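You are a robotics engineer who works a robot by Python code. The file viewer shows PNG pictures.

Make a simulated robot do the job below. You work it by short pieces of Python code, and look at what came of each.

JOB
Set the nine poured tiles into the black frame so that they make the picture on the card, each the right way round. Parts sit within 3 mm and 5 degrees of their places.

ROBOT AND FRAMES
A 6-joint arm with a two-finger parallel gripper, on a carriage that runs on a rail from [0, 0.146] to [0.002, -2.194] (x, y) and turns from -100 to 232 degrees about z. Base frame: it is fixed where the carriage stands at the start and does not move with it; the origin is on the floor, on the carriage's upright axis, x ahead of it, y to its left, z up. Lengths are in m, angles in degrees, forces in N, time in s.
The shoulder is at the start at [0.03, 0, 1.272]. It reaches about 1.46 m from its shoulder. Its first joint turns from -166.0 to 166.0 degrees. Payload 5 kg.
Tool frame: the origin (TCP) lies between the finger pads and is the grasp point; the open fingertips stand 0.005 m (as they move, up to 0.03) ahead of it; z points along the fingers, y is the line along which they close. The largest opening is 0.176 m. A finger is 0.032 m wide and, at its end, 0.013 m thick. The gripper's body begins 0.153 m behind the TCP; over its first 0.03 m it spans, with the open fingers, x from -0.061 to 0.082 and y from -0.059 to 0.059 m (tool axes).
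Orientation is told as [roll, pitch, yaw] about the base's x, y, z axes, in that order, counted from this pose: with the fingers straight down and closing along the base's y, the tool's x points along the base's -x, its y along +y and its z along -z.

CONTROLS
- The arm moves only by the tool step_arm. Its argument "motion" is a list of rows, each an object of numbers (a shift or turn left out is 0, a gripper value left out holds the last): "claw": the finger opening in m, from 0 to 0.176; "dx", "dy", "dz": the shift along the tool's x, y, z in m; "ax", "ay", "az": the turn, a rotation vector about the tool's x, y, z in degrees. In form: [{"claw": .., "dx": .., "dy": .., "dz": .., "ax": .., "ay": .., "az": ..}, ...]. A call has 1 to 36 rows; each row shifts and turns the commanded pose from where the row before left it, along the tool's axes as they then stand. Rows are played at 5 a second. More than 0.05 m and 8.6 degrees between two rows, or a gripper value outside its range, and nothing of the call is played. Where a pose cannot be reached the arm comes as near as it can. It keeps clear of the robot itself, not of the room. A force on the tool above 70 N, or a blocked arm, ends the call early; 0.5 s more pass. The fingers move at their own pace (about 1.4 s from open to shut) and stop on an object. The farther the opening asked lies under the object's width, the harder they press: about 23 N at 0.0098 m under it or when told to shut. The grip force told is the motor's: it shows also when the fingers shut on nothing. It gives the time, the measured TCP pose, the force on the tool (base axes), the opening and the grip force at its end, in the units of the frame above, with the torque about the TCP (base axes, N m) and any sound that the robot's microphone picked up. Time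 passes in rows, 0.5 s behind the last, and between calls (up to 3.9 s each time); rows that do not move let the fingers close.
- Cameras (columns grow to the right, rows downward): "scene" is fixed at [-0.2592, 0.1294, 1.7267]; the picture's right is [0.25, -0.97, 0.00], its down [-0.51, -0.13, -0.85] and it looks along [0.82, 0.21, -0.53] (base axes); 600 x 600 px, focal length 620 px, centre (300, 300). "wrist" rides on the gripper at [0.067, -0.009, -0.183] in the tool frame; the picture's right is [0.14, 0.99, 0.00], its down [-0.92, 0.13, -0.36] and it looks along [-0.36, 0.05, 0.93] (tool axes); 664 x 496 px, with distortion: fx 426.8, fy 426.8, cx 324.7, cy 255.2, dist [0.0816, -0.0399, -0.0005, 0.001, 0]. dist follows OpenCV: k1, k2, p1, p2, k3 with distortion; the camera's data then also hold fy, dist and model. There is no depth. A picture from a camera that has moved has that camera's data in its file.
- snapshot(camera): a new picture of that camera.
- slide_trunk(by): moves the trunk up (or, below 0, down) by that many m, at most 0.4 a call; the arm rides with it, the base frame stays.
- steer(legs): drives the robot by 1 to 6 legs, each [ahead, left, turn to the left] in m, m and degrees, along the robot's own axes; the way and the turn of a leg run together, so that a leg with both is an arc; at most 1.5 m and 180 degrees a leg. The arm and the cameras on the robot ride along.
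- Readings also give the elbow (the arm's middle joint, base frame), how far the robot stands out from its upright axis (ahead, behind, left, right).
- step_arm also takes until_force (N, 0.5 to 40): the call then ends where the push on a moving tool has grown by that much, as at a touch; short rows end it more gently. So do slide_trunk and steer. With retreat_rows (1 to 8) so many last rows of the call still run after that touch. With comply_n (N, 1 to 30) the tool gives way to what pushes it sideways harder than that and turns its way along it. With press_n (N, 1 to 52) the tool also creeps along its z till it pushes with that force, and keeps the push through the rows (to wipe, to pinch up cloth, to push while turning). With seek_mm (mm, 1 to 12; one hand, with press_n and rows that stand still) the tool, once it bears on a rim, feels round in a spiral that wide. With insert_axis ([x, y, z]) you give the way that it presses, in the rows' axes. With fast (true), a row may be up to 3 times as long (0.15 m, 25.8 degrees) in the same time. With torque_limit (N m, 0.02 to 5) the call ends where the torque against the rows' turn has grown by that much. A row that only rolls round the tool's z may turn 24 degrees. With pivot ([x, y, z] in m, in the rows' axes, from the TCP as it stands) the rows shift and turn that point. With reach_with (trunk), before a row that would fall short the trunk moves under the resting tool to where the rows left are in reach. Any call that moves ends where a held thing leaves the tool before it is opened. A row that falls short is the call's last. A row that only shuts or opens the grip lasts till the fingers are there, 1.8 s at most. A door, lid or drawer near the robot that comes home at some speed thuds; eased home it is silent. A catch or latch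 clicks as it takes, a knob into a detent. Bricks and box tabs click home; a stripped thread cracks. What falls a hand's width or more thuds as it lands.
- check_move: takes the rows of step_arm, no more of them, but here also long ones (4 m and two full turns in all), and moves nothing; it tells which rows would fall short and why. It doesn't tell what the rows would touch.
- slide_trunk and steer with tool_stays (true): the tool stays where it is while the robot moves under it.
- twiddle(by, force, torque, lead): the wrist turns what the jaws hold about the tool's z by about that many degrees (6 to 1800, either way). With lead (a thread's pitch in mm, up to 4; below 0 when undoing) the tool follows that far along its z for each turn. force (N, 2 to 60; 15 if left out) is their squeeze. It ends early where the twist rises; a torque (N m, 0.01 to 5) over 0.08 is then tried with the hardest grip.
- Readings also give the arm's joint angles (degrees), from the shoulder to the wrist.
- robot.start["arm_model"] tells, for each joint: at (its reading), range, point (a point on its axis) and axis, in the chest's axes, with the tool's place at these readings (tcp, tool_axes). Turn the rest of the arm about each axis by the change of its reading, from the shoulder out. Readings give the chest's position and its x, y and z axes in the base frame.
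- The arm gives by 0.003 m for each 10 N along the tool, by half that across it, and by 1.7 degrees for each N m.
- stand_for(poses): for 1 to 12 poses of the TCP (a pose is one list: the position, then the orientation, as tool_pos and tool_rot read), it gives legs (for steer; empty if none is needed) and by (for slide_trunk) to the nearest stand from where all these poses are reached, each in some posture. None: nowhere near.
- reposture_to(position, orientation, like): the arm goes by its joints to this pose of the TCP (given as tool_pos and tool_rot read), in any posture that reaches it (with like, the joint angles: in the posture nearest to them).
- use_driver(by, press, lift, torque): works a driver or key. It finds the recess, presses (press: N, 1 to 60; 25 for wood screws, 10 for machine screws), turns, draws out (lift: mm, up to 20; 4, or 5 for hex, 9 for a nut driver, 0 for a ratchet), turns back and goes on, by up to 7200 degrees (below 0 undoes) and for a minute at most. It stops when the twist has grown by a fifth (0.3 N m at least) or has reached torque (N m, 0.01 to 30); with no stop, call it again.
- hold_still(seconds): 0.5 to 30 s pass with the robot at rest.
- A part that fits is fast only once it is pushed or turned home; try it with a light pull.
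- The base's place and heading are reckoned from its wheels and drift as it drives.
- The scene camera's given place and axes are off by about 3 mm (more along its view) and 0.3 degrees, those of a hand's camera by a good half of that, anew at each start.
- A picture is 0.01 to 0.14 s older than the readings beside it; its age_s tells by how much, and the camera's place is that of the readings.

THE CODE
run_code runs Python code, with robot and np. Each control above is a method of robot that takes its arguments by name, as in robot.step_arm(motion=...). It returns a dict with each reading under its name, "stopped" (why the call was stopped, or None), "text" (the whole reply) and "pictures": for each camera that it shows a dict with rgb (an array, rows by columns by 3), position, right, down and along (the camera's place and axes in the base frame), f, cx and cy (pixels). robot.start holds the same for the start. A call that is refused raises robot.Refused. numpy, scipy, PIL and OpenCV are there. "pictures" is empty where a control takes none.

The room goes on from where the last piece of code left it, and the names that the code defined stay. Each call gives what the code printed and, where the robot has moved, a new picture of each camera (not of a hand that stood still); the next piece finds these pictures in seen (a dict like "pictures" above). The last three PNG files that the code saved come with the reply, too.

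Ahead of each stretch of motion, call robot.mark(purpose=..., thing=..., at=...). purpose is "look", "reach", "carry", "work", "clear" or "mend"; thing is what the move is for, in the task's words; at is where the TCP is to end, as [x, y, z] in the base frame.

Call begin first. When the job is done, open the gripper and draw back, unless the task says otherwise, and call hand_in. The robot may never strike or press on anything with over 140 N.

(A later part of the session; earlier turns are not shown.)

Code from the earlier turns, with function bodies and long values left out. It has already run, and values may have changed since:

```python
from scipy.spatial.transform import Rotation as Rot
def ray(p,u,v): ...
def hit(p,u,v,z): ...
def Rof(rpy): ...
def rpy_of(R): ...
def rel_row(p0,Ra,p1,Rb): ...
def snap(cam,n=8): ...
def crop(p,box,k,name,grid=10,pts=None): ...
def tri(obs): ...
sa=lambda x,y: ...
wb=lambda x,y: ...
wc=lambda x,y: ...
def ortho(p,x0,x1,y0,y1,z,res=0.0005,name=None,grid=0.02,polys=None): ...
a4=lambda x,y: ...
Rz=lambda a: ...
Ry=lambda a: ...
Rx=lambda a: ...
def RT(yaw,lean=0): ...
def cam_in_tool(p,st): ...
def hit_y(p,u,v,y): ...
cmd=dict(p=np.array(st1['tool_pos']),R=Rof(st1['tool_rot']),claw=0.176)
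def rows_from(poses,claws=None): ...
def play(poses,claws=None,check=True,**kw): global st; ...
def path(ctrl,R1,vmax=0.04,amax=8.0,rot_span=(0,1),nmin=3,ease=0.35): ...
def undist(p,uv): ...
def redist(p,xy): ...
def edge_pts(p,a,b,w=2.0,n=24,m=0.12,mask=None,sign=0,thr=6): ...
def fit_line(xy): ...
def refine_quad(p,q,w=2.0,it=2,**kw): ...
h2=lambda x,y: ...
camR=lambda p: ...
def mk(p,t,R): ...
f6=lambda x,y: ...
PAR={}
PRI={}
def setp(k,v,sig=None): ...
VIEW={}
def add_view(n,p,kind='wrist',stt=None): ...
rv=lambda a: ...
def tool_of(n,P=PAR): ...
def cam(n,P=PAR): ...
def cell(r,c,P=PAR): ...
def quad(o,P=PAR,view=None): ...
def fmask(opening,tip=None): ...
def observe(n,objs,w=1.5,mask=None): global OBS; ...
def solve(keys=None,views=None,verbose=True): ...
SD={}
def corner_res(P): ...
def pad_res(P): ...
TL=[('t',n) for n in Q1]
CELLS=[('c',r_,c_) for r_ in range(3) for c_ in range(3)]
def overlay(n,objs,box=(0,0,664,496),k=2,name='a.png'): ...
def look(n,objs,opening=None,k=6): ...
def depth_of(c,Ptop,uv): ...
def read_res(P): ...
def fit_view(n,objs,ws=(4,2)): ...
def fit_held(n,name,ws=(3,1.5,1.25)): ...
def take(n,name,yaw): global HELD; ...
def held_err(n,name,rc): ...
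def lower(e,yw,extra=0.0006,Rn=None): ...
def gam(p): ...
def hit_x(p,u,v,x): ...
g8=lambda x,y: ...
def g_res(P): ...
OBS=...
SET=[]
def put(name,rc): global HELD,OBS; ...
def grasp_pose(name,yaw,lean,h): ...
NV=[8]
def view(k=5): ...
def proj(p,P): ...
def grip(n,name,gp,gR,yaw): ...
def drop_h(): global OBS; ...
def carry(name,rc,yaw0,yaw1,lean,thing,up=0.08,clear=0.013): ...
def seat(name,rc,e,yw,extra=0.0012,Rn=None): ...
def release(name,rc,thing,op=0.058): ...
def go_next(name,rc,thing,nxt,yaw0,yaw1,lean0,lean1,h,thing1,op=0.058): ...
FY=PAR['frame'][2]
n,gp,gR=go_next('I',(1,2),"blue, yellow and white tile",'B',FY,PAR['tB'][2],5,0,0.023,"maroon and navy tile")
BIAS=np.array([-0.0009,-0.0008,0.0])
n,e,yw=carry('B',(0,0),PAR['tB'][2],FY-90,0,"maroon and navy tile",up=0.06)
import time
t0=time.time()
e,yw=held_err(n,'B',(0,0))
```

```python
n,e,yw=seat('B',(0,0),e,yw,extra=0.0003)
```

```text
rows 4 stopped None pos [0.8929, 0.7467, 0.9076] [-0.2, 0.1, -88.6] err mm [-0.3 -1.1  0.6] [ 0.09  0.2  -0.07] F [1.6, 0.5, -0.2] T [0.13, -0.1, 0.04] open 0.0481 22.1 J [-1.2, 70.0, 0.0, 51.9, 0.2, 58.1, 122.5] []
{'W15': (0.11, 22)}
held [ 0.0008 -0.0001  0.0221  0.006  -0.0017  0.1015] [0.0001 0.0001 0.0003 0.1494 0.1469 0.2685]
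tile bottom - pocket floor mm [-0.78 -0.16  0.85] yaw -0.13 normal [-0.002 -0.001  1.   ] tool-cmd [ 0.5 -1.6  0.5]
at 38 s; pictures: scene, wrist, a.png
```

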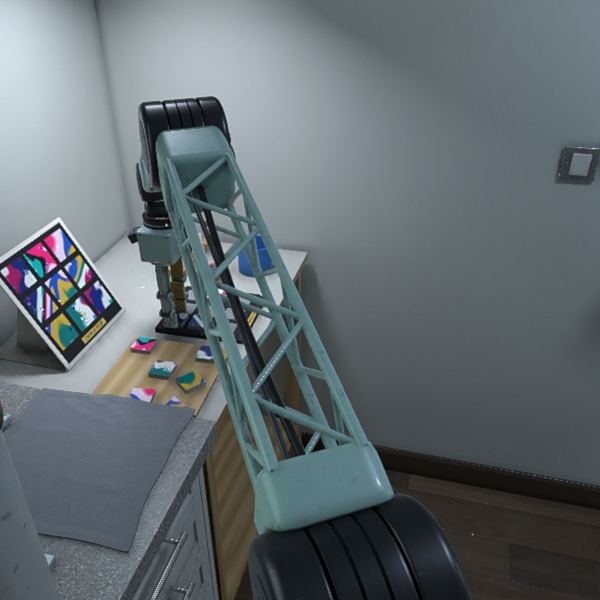

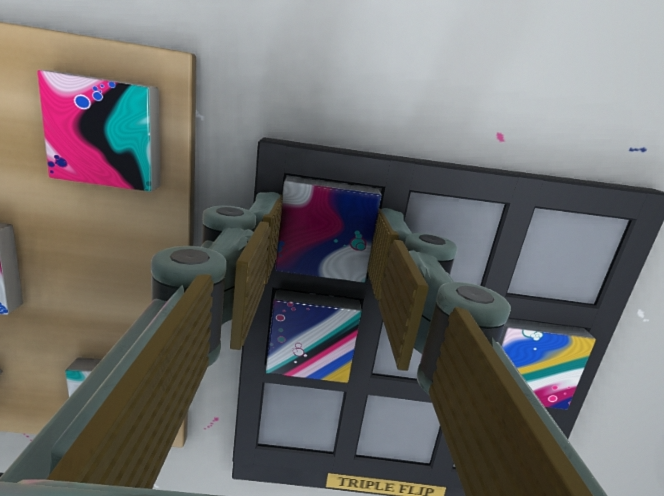

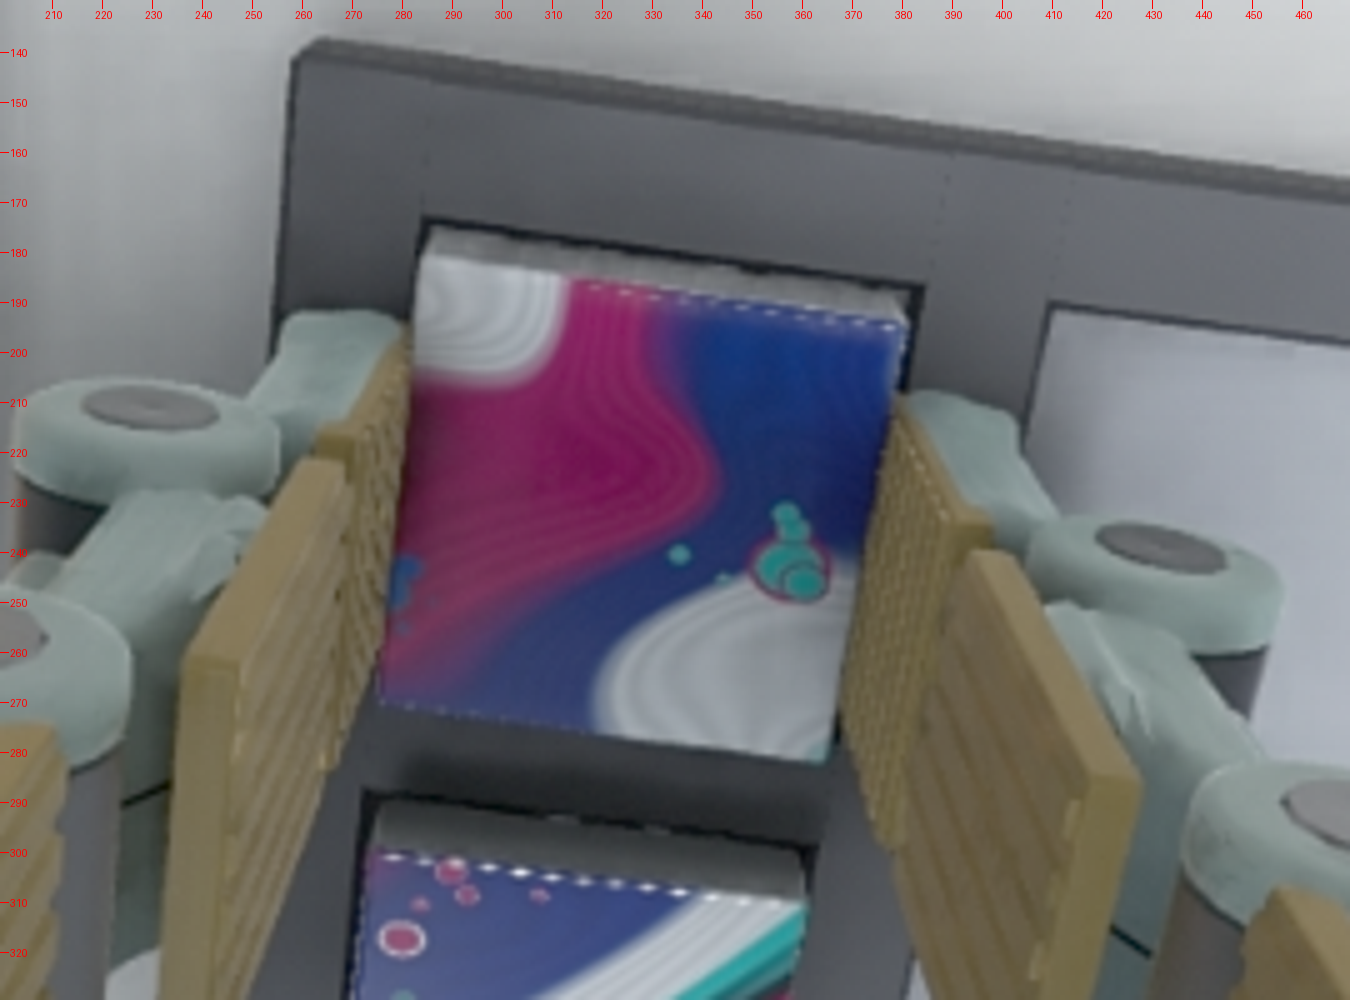

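```python
FY=PAR['frame'][2];BIAS=np.array([-0.0003,-0.0008,0.0])
n,gp,gR=go_next('B',(0,0),"maroon and navy tile",'A',FY-90,PAR['tA'][2]-90,0,0,0.0235,"navy and white tile")
```

```text
rows 1 stopped None pos [0.8938, 0.7464, 0.907] [0.0, -0.2, -88.6] err mm [ 0.6 -1.4  0. ] [-0.2  -0.01 -0.07] F [-0.7, -0.1, -0.1] T [-0.02, -0.06, -0.02] open 0.0579 0.0 J [-1.3, 70.1, 0.0, 51.9, -0.3, 58.1, 123.0] []
rows 10 stopped None pos [0.7847, 0.6174, 0.9269] [0.1, 0.0, -85.1] err mm [-1.3 -1.6 -0.4] [ 0.01 -0.1   0.09] F [-1.3, -1.2, 0.0] T [0.06, -0.03, -0.03] open 0.0579 0.0 J [1.7, 55.6, 0.0, 86.3, -0.2, 38.1, 116.4] []
{'W16': (0.15, 22)}
to grasp [  0.3201   0.7584 -21.5132] [-0.0111  0.1723 -0.0439]
at 41 s; pictures: scene, wrist, a.png
```

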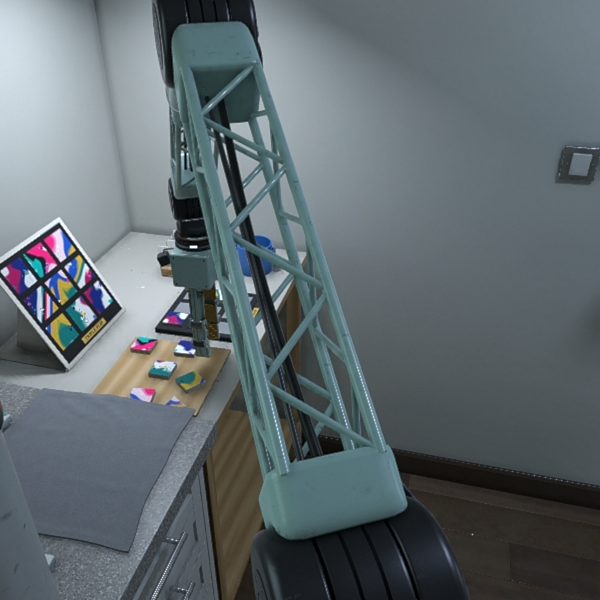

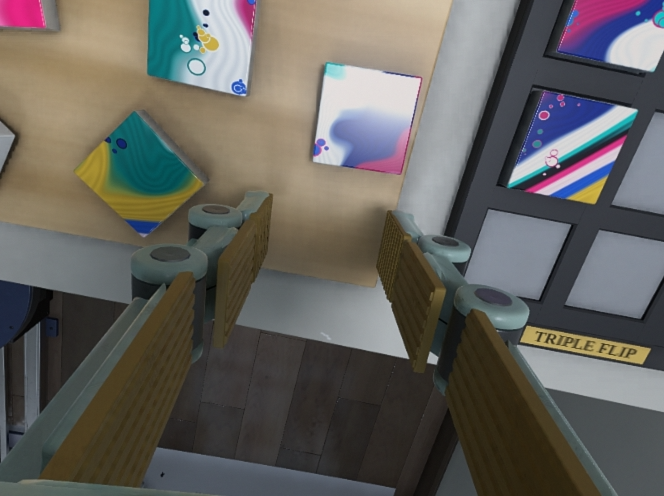

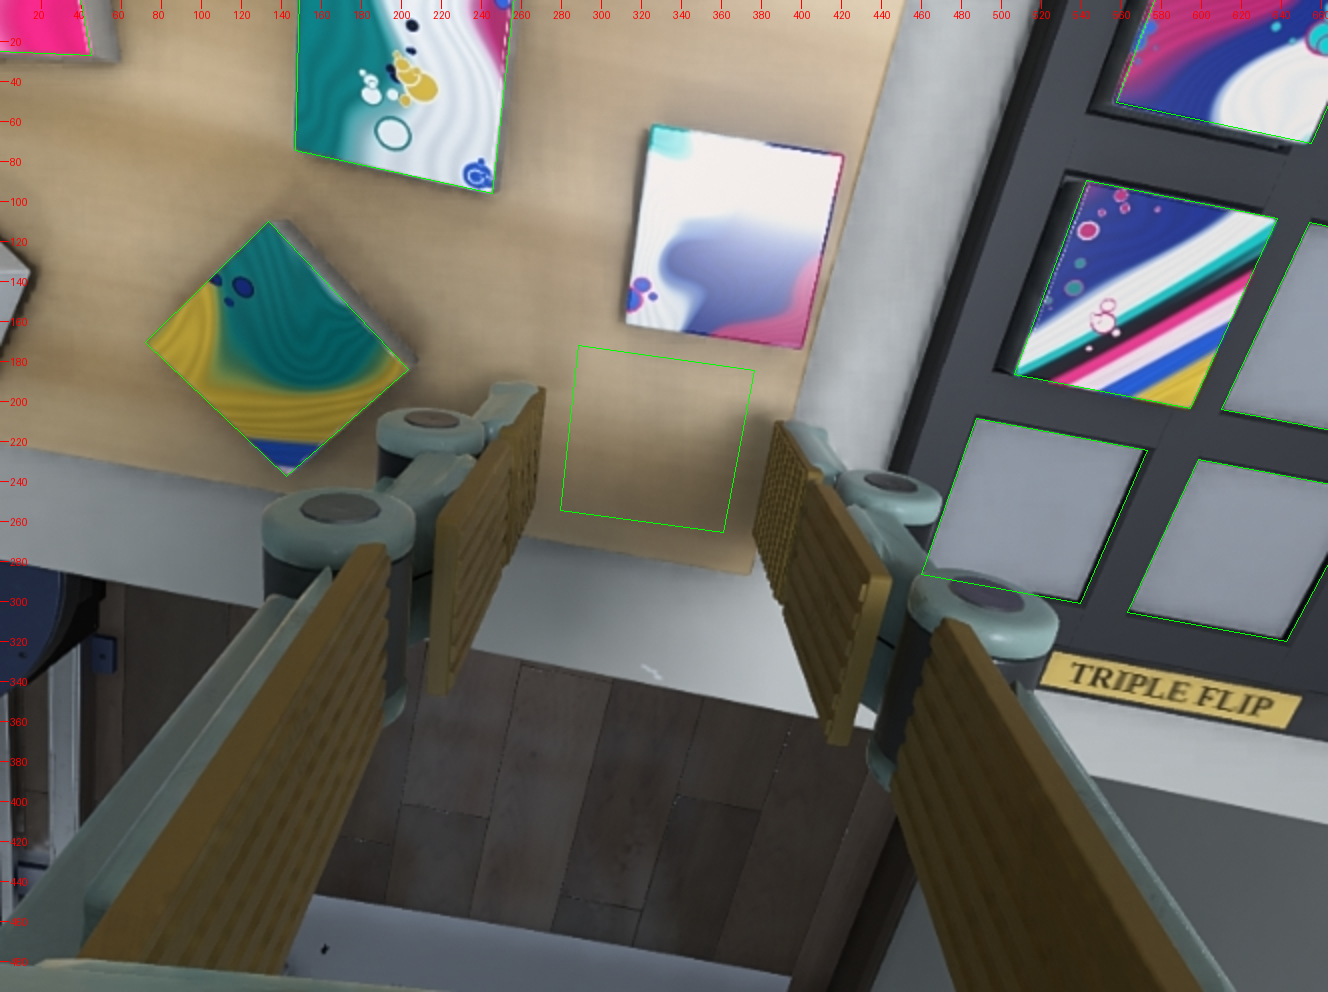

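```python
def relocate(n,name,uvs):
    global OBS
    c=cam(n);q=refine_quad(VIEW[n]['p'],uvs,2)
    P=np.array([hit(c,*a,PAR['tile'][0]) for a in q]);d=P[2]+P[3]-P[0]-P[1];e=P[0]+P[3]-P[1]-P[2]
    print('sides',np.linalg.norm(P-np.roll(P,1,0),axis=1))
    old=name+'o%d'%NV[0]
    PAR['t'+old]=PAR['t'+name];PRI['t'+old]=PRI['t'+name]
    OBS=[(b[0],('t',old),b[2],b[3],('t',old)) if b[4]==('t',name) else b for b in OBS if not(b[0]==n and b[4]==('t',name))]
    setp('t'+name,[*P.mean(0)[:2],np.degrees(np.arctan2(d[1]-e[0],d[0]+e[1]))],np.array([.02,.02,10]))
    observe(n,[('t',name)],1.5,mask=np.zeros((496,664),np.uint8));solve(['t'+name],[n]);print(PAR['t'+old],'->',PAR['t'+name])
relocate(n,'A',[h2(652,124),h2(625,323),h2(803,349),h2(844,155)])
fit_view(n,TL+CELLS+SET)
Sx=snap('scene',6);crop(Sx,(85,275,265,425),6,'b.png',20,[proj(cam('S1'),quad(o)) for o in TL+SET+[('t','G')]])
overlay(n,TL+CELLS+SET+[('t','G')])
```

```text
sides [0.0469 0.048  0.047  0.0468]
{'W16': (0.18, 26)}
[0.7857 0.6182 4.8069] -> [0.7924 0.6736 3.8417]
{'W16': (0.17, 26)}
at 41 s; pictures: b.png, a.png
```

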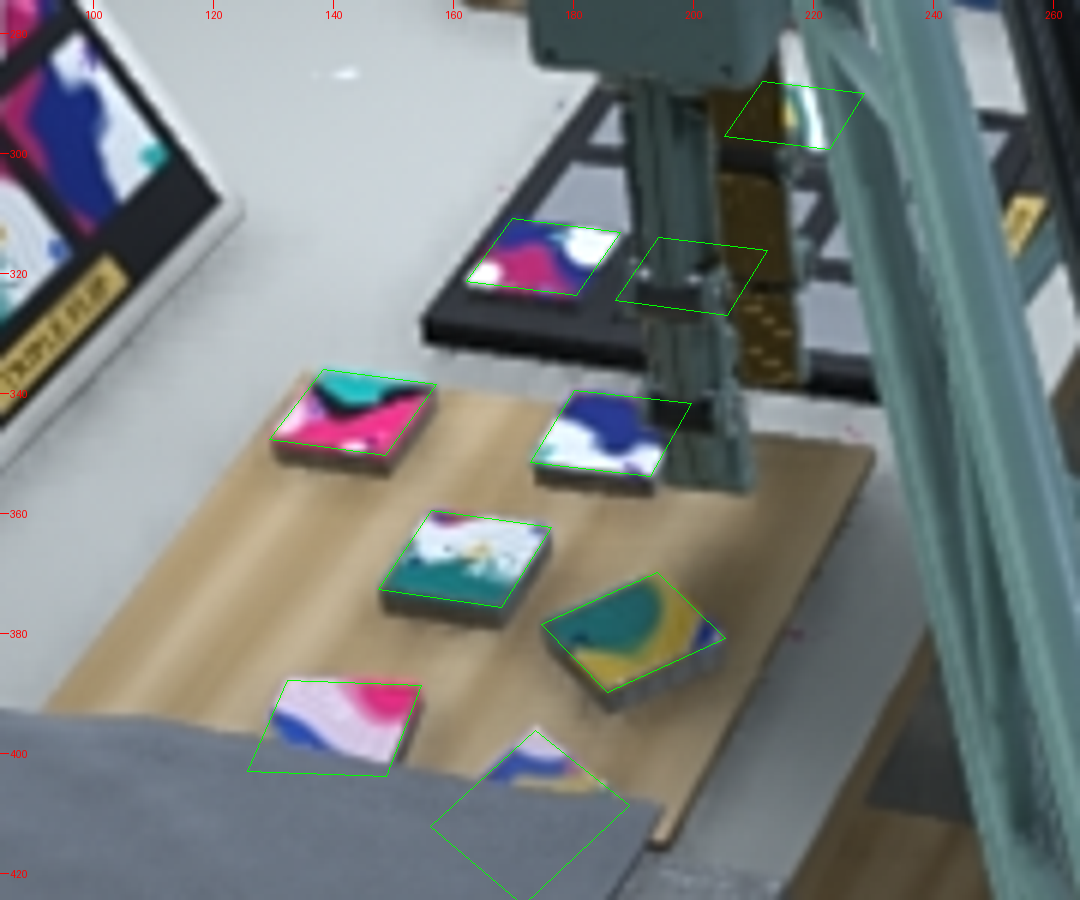

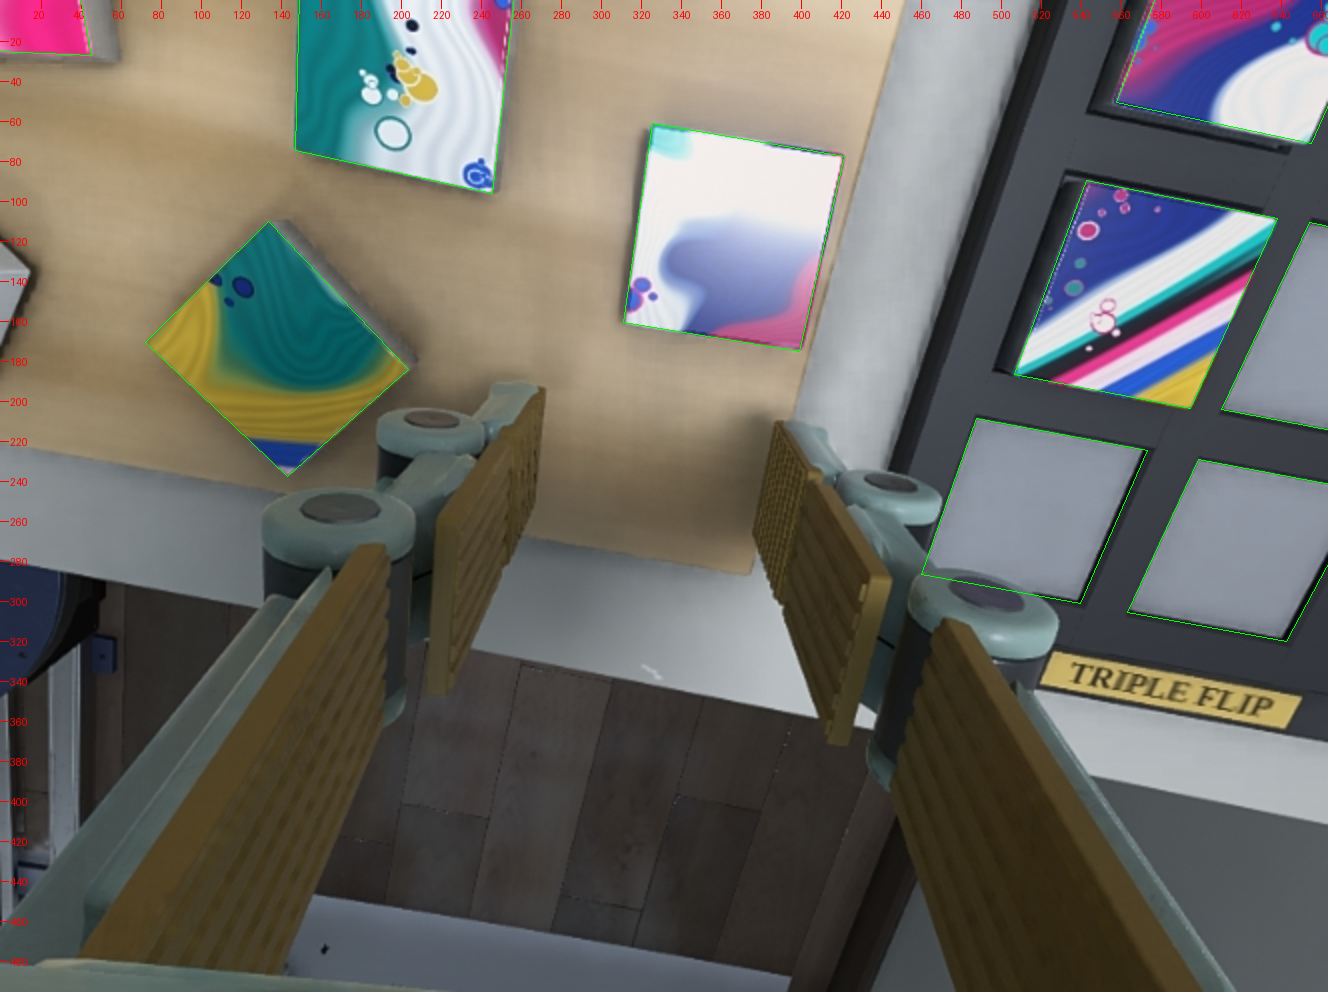

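```python
gp,gR=grasp_pose('A',PAR['tA'][2]-90,0,0.0235)
robot.mark(purpose="reach",thing="navy and white tile",at=[float(x) for x in gp])
hov=gp+[0,0,0.016]-BIAS
play(path([hov+[0,-0.005,0.008],hov],gR,vmax=0.03))
n=view();t,R=tool_of(n);print('to grasp',(gp-t)*1000,[(b[4],b[2]) for b in OBS if b[0]==n and b[4]==('t','A')]);overlay(n,TL+CELLS+SET)
```

```text
rows 3 stopped None pos [0.7914, 0.6729, 0.9192] [-0.3, -0.4, -85.9] err mm [-1.3 -1.5 -2.1] [-0.42  0.27  0.26] F [-0.3, 0.5, -1.0] T [0.01, 0.01, 0.0] open 0.0579 0.1 J [-1.1, 58.6, 0.0, 79.4, -0.3, 42.5, 120.1] []
{'W17': (0.18, 28)}
to grasp [ -0.0551   0.4147 -14.5494] [(('t', 'A'), 0), (('t', 'A'), 1), (('t', 'A'), 2), (('t', 'A'), 3)]
at 42 s; pictures: scene, wrist, a.png
```

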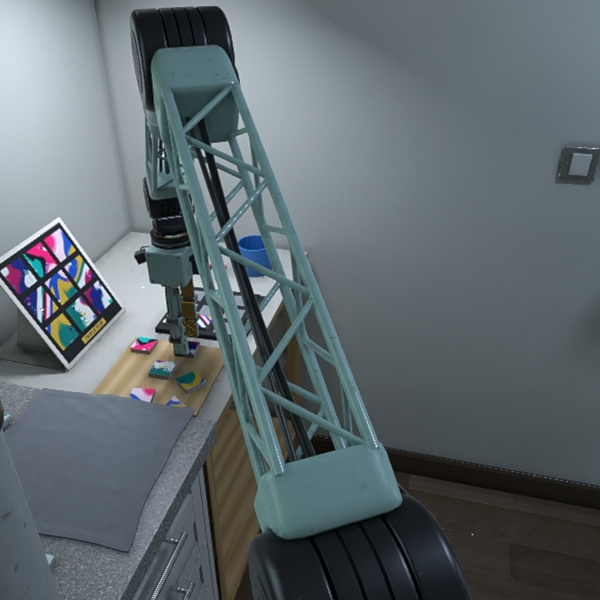

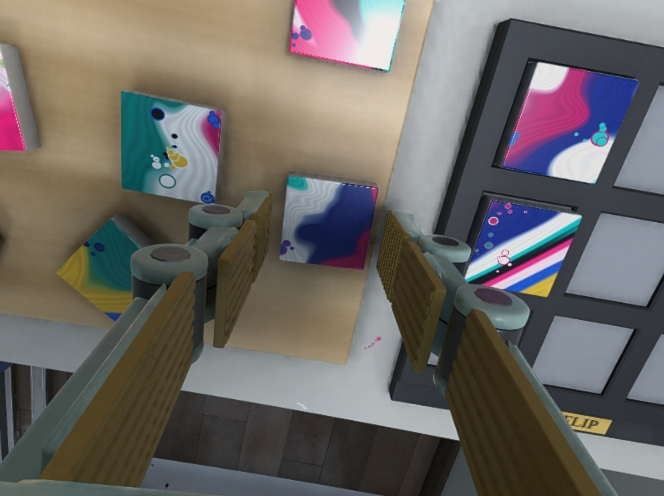

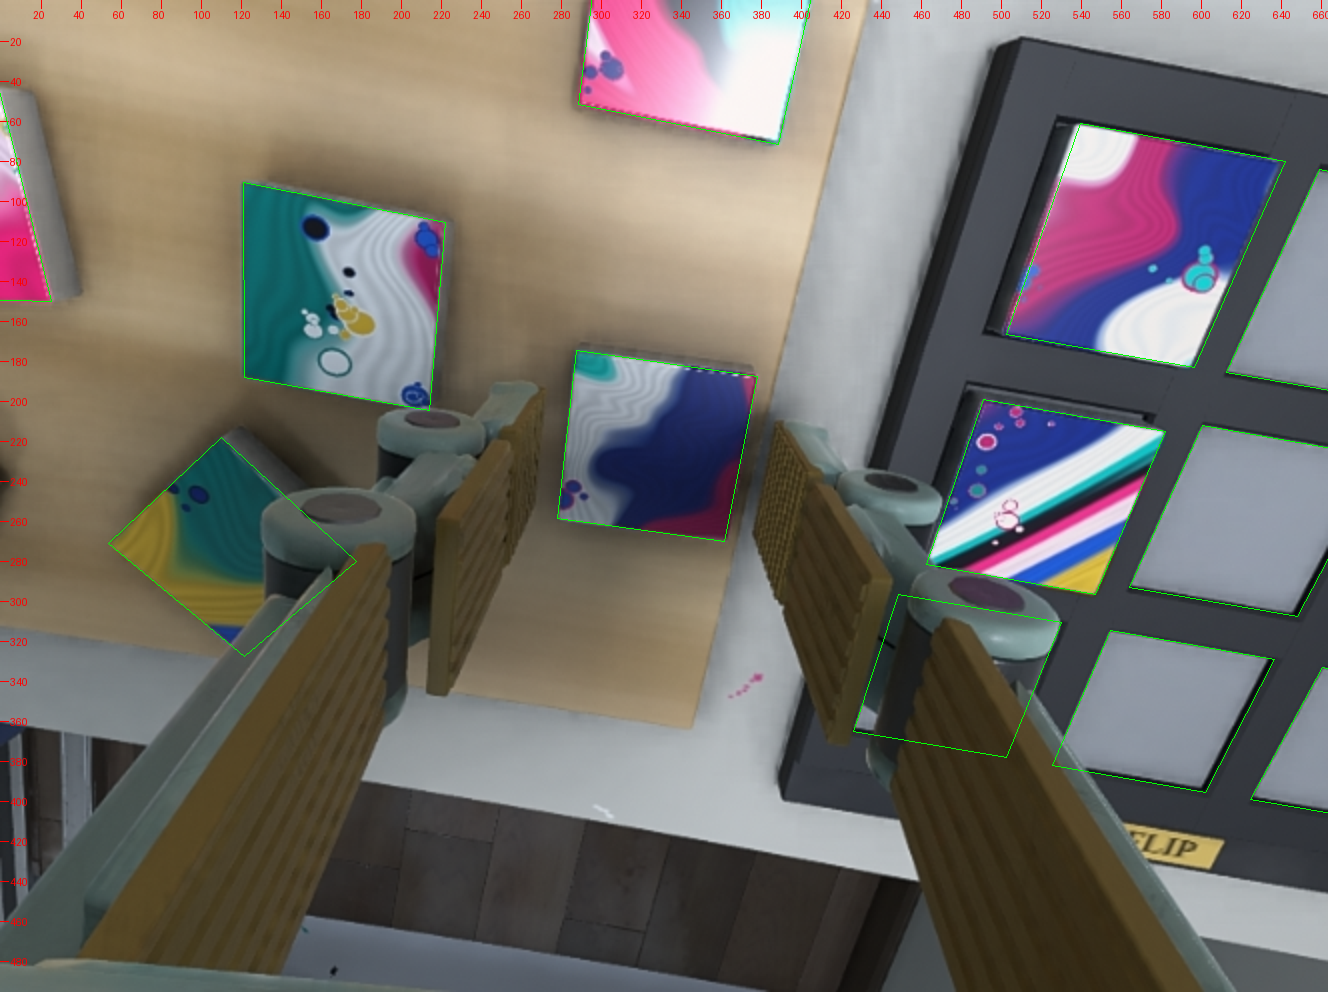

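```python
n=grip(n,'A',gp,gR,PAR['tA'][2]-90)
BIAS=np.array([-0.0007,-0.0012,0.0])
n,e,yw=carry('A',(2,2),PAR['tA'][2]-90,FY+90,0,"navy and white tile",up=0.07)
```

```text
rows 4 stopped None pos [0.7924, 0.6731, 0.9063] [0.1, 0.1, -86.5] err mm [-0.2 -1.7 -0.5] [-0.23  0.05 -0.2 ] F [0.9, 0.8, -0.5] T [0.02, -0.01, 0.0] open 0.0479 22.8 J [-0.9, 59.2, 0.0, 80.0, 0.2, 40.5, 120.0] []
{'W18': (0.23, 23)}
held [0.0003 0.0002 0.0244 0.0035 0.0034 0.0885] [0.0001 0.0001 0.0003 0.1495 0.1469 0.3007]
rows 30 stopped None pos [1.0271, 0.6241, 0.9214] [0.0, -0.1, 91.7] err mm [ 0.3 -0.7 -0.7] [ 0.1   0.   -0.05] F [-0.1, -0.2, 0.7] T [-0.02, -0.02, 0.01] open 0.0479 22.9 J [8.0, 77.9, 0.0, 30.9, 0.1, 71.2, -66.8] []
{'W19': (0.11, 17)}
held [ 0.0005  0.0002  0.0244  0.0046  0.0007 -0.042 ] [0.0002 0.0001 0.0003 0.1497 0.1492 0.3286]
tile bottom - pocket floor mm [ 0.44  0.21 13.17] yaw 0.22 normal [-0.002 -0.006  1.   ] tool-cmd [-0.2 -1.  -0.1]
at 50 s; pictures: scene, wrist, a.png
```

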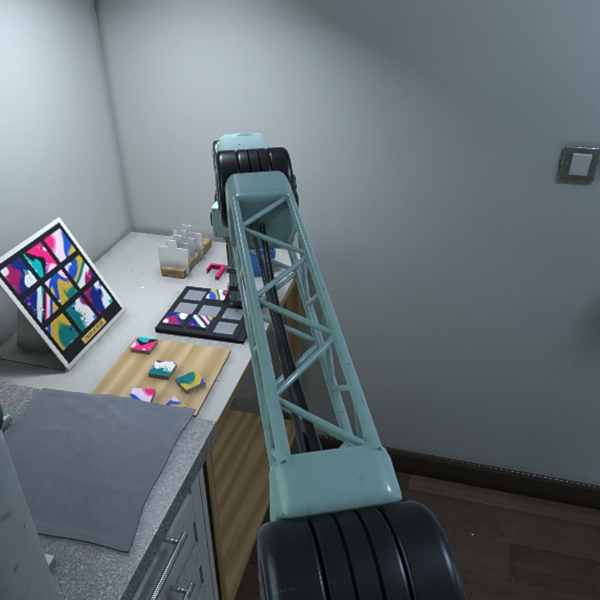

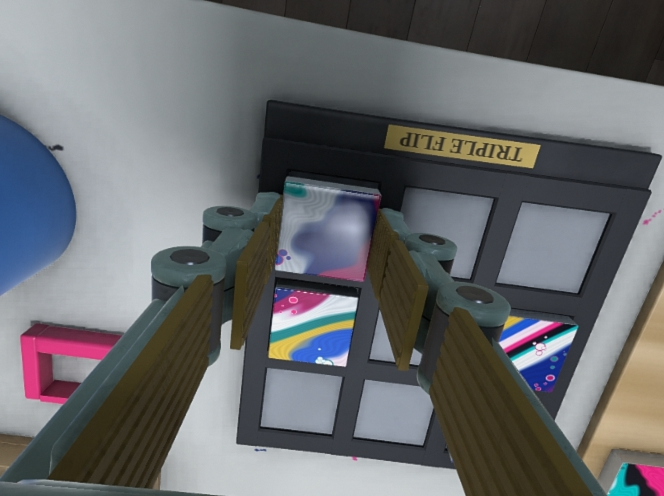

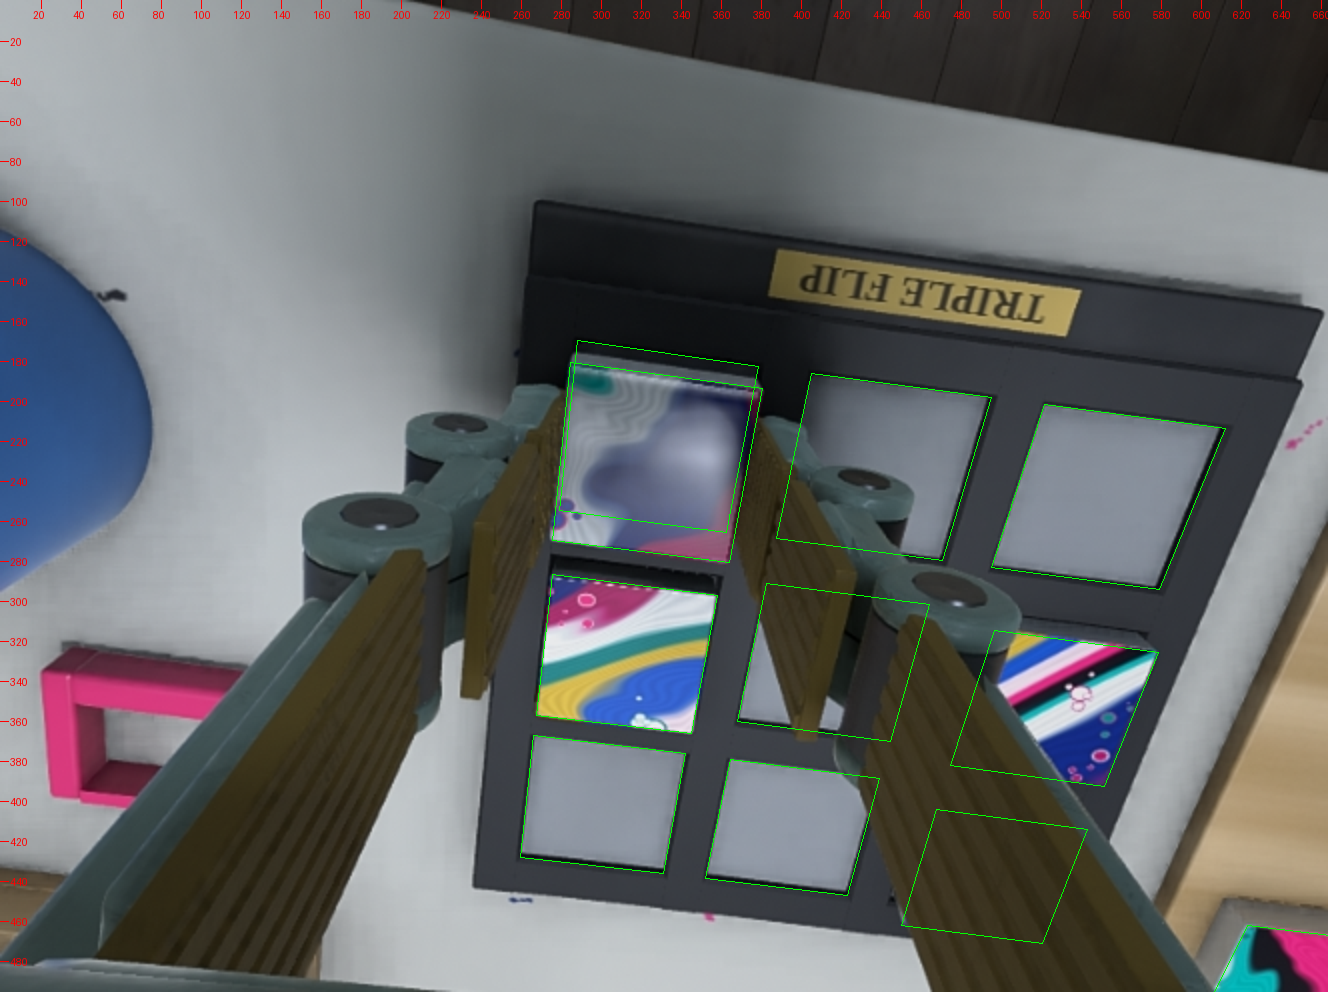

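```python
n,e,yw=seat('A',(2,2),e,yw,extra=0.0005)
```

```text
rows 4 stopped None pos [1.0269, 0.624, 0.9086] [0.0, -0.1, 91.5] err mm [ 0.6 -0.6  0.1] [ 0.1   0.   -0.09] F [0.2, 0.2, 1.4] T [0.03, 0.04, 0.01] open 0.0479 22.9 J [8.0, 78.6, 0.0, 31.0, 0.1, 70.5, -66.8] []
{'W20': (0.1, 17)}
held [ 0.0005  0.0002  0.0244  0.0029 -0.0012 -0.0111] [0.0002 0.0001 0.0003 0.1497 0.1485 0.321 ]
tile bottom - pocket floor mm [-0.06  0.04  0.06] yaw 0.11 normal [-0.002 -0.006  1.   ] tool-cmd [-0.3 -0.9  0.5]
at 51 s; pictures: scene, wrist, a.png
```

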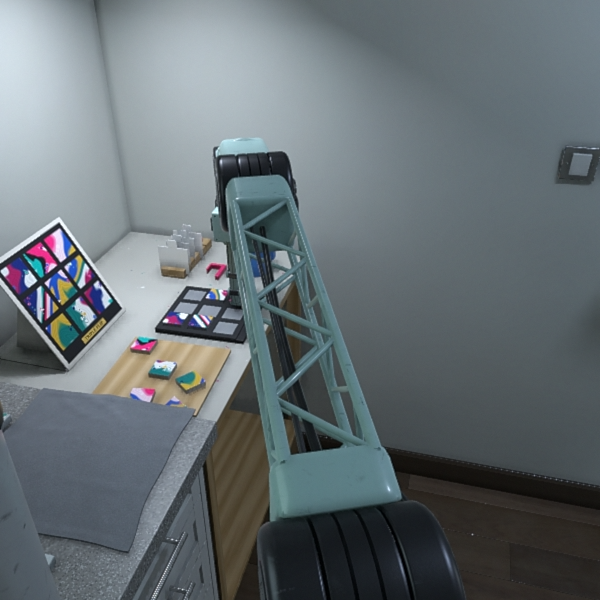

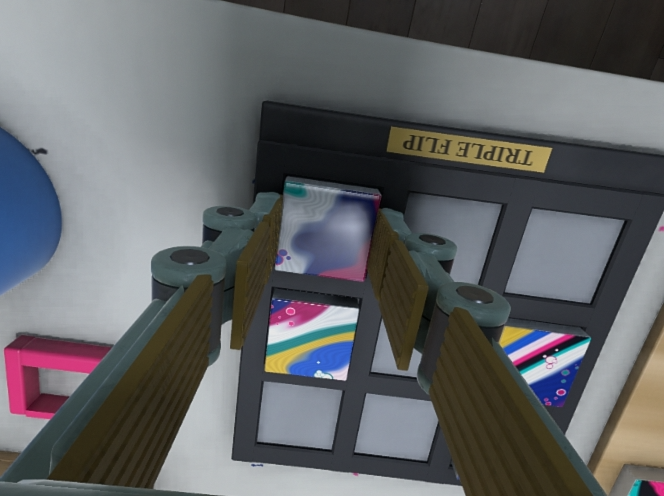

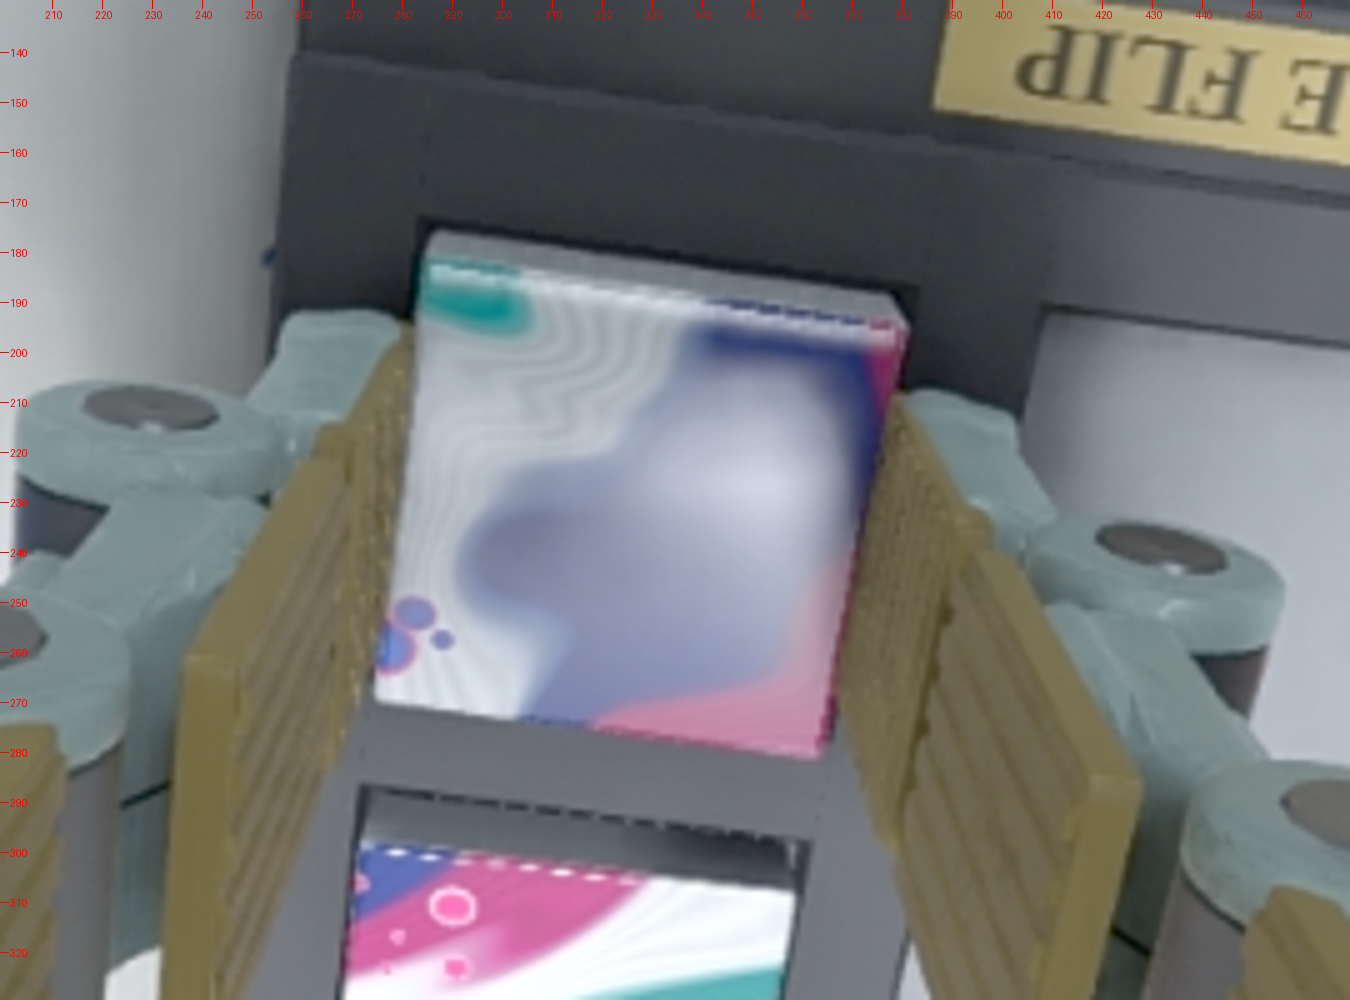

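```python
BIAS=np.array([-0.0008,-0.001,0.0])
n,gp,gR=go_next('A',(2,2),"navy and white tile",'D',FY+90,PAR['tD'][2]+90,0,0,0.0232,"green and yellow tile")
overlay(n,TL+CELLS+SET+[('t','G')])
```

```text
rows 1 stopped None pos [1.0268, 0.6239, 0.9079] [0.0, 0.1, 91.6] err mm [ 0.5 -0.7 -0.6] [-0.1  -0.    0.01] F [1.0, 0.2, 0.3] T [0.01, -0.01, 0.0] open 0.0578 0.1 J [7.9, 78.6, 0.0, 31.0, -0.1, 70.4, -66.6] []
rows 18 stopped None pos [0.6848, 0.6184, 0.9257] [0.1, 0.3, 52.6] err mm [ 0.3 -1.3 -1.3] [-0.18  0.26  0.02] F [-0.4, 0.2, 0.2] T [0.01, -0.04, 0.01] open 0.0578 0.1 J [-2.1, 51.1, 0.0, 99.2, -0.3, 30.0, -17.4] []
{'W21': (0.39, 13)}
to grasp [ -1.3944   0.1826 -21.446 ] [ 0.1971 -0.22    0.055 ]
at 56 s; pictures: scene, wrist, a.png
```

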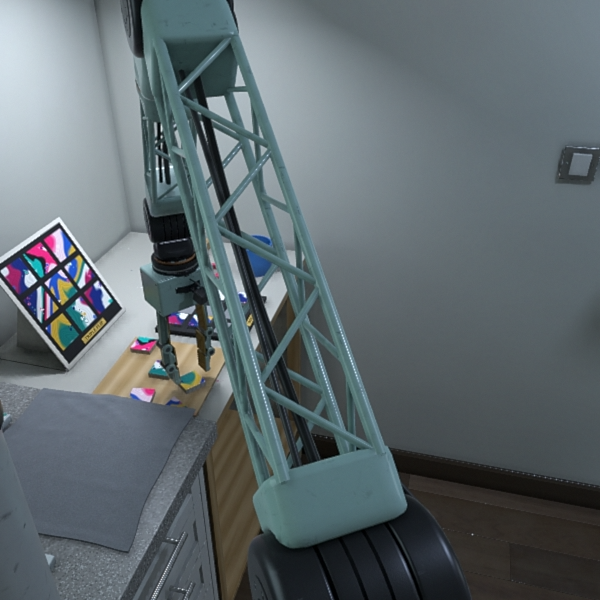

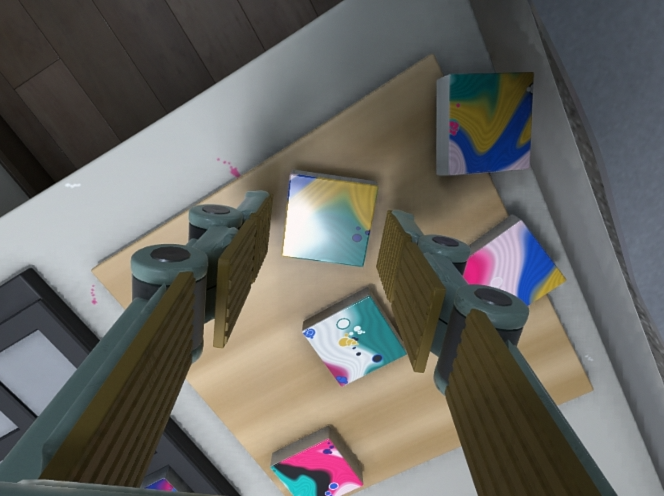

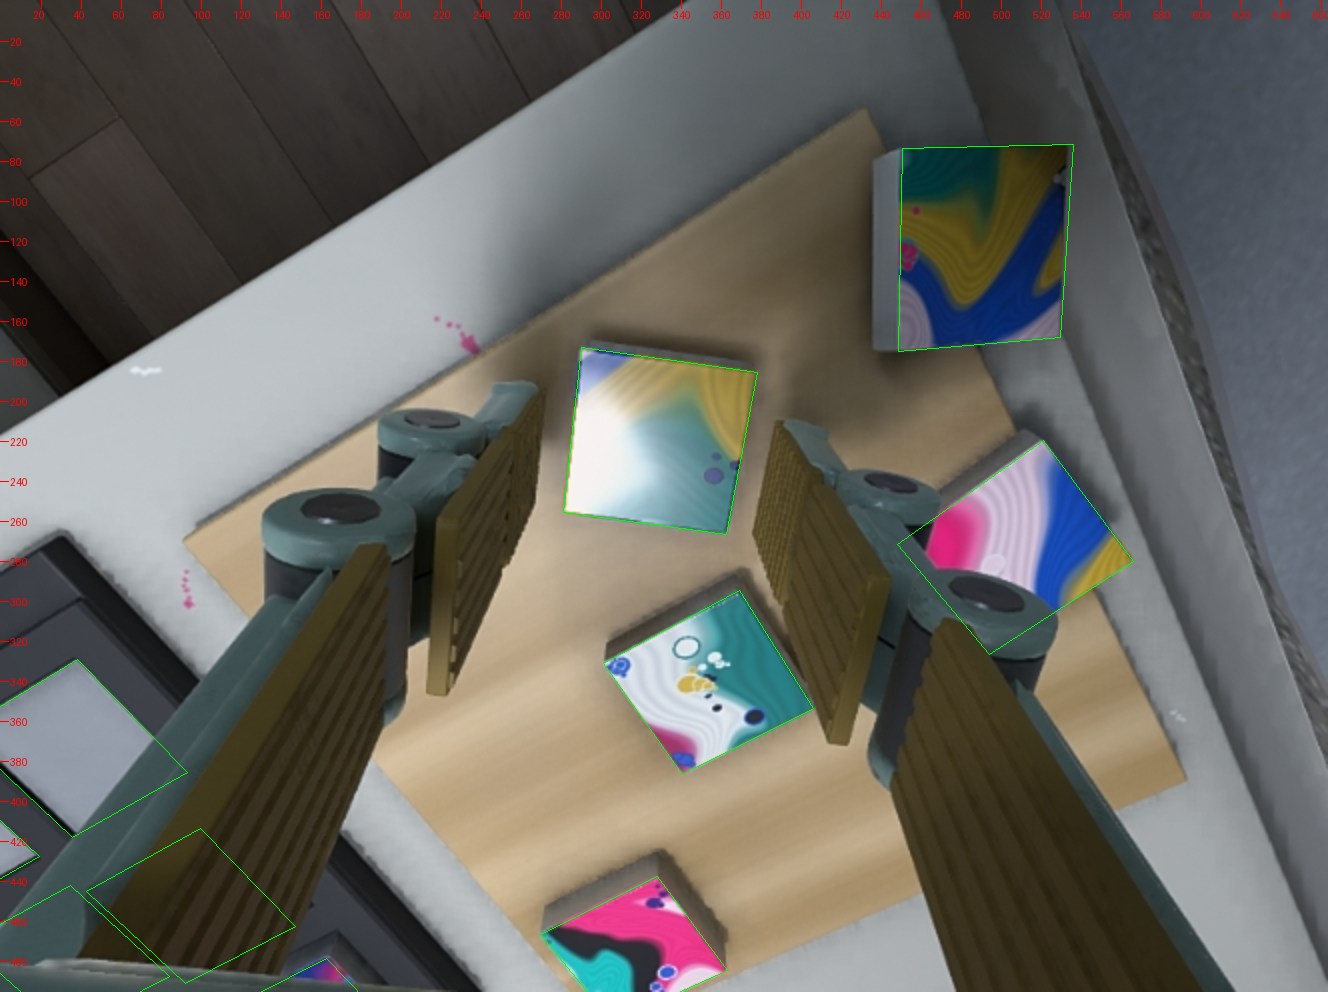

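```python
nG=n
for w in(3.5,1.5):
    observe(nG,[('t','G')],w);solve(['tG'],['W1','W2',nG]);print(PAR['tG'],SD['tG'])
crop(gam(VIEW[nG]['p']),(410,0,664,260),5,'b.png',20,[proj(cam(nG),quad(('t','G')))])
n=grip(n,'D',gp,gR,PAR['tD'][2]+90)
BIAS=np.array([0.0003,-0.0012,0.0])
n,e,yw=carry('D',(2,0),PAR['tD'][2]+90,FY-90,0,"green and yellow tile",up=0.07)
```

```text
{'W1': (0.09, 71), 'W2': (0.15, 51), 'W21': (0.32, 17)}
[  0.5868   0.6146 -28.1577   0.8799   8.862  -16.6357] [0.0001 0.0001 0.3005 0.0003 0.6132 0.3726]
{'W1': (0.09, 71), 'W2': (0.15, 51), 'W21': (0.32, 17)}
[  0.5868   0.6146 -28.1535   0.8799   8.8994 -16.6829] [0.0001 0.0001 0.3171 0.0003 0.6338 0.3765]
rows 4 stopped None pos [0.6842, 0.6194, 0.9062] [-0.3, -0.1, 52.7] err mm [ 1.1 -0.5  0.6] [-0.24 -0.15  0.08] F [-0.1, 0.2, -0.5] T [-0.01, -0.04, 0.01] open 0.0481 22.5 J [-2.2, 52.4, 0.0, 99.5, -0.6, 28.0, -17.0] []
{'W22': (0.26, 8)}
held [ 0.0002  0.0004  0.0246  0.0092  0.0157 -0.1438] [0.0002 0.0001 0.0003 0.1498 0.1488 0.3197]
rows 24 stopped None pos [0.8973, 0.6192, 0.9213] [0.0, -0.2, -88.2] err mm [-0.2 -1.2 -1. ] [-0.2  -0.01  0.05] F [-0.3, 0.0, -0.2] T [-0.03, 0.01, 0.01] open 0.0481 22.4 J [5.0, 63.0, 0.0, 67.5, -0.2, 49.6, 116.1] []
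{'W23': (0.2, 21)}
held [ 0.0005 -0.0001  0.0245 -0.0031 -0.0075 -0.0947] [0.0001 0.0001 0.0003 0.1494 0.1477 0.3032]
tile bottom - pocket floor mm [-2.12  0.22 12.8 ] yaw 0.16 normal [-0.005  0.003  1.   ] tool-cmd [-1.3 -1.1 -0.5]
at 62 s; pictures: scene, wrist, b.png, a.png
```

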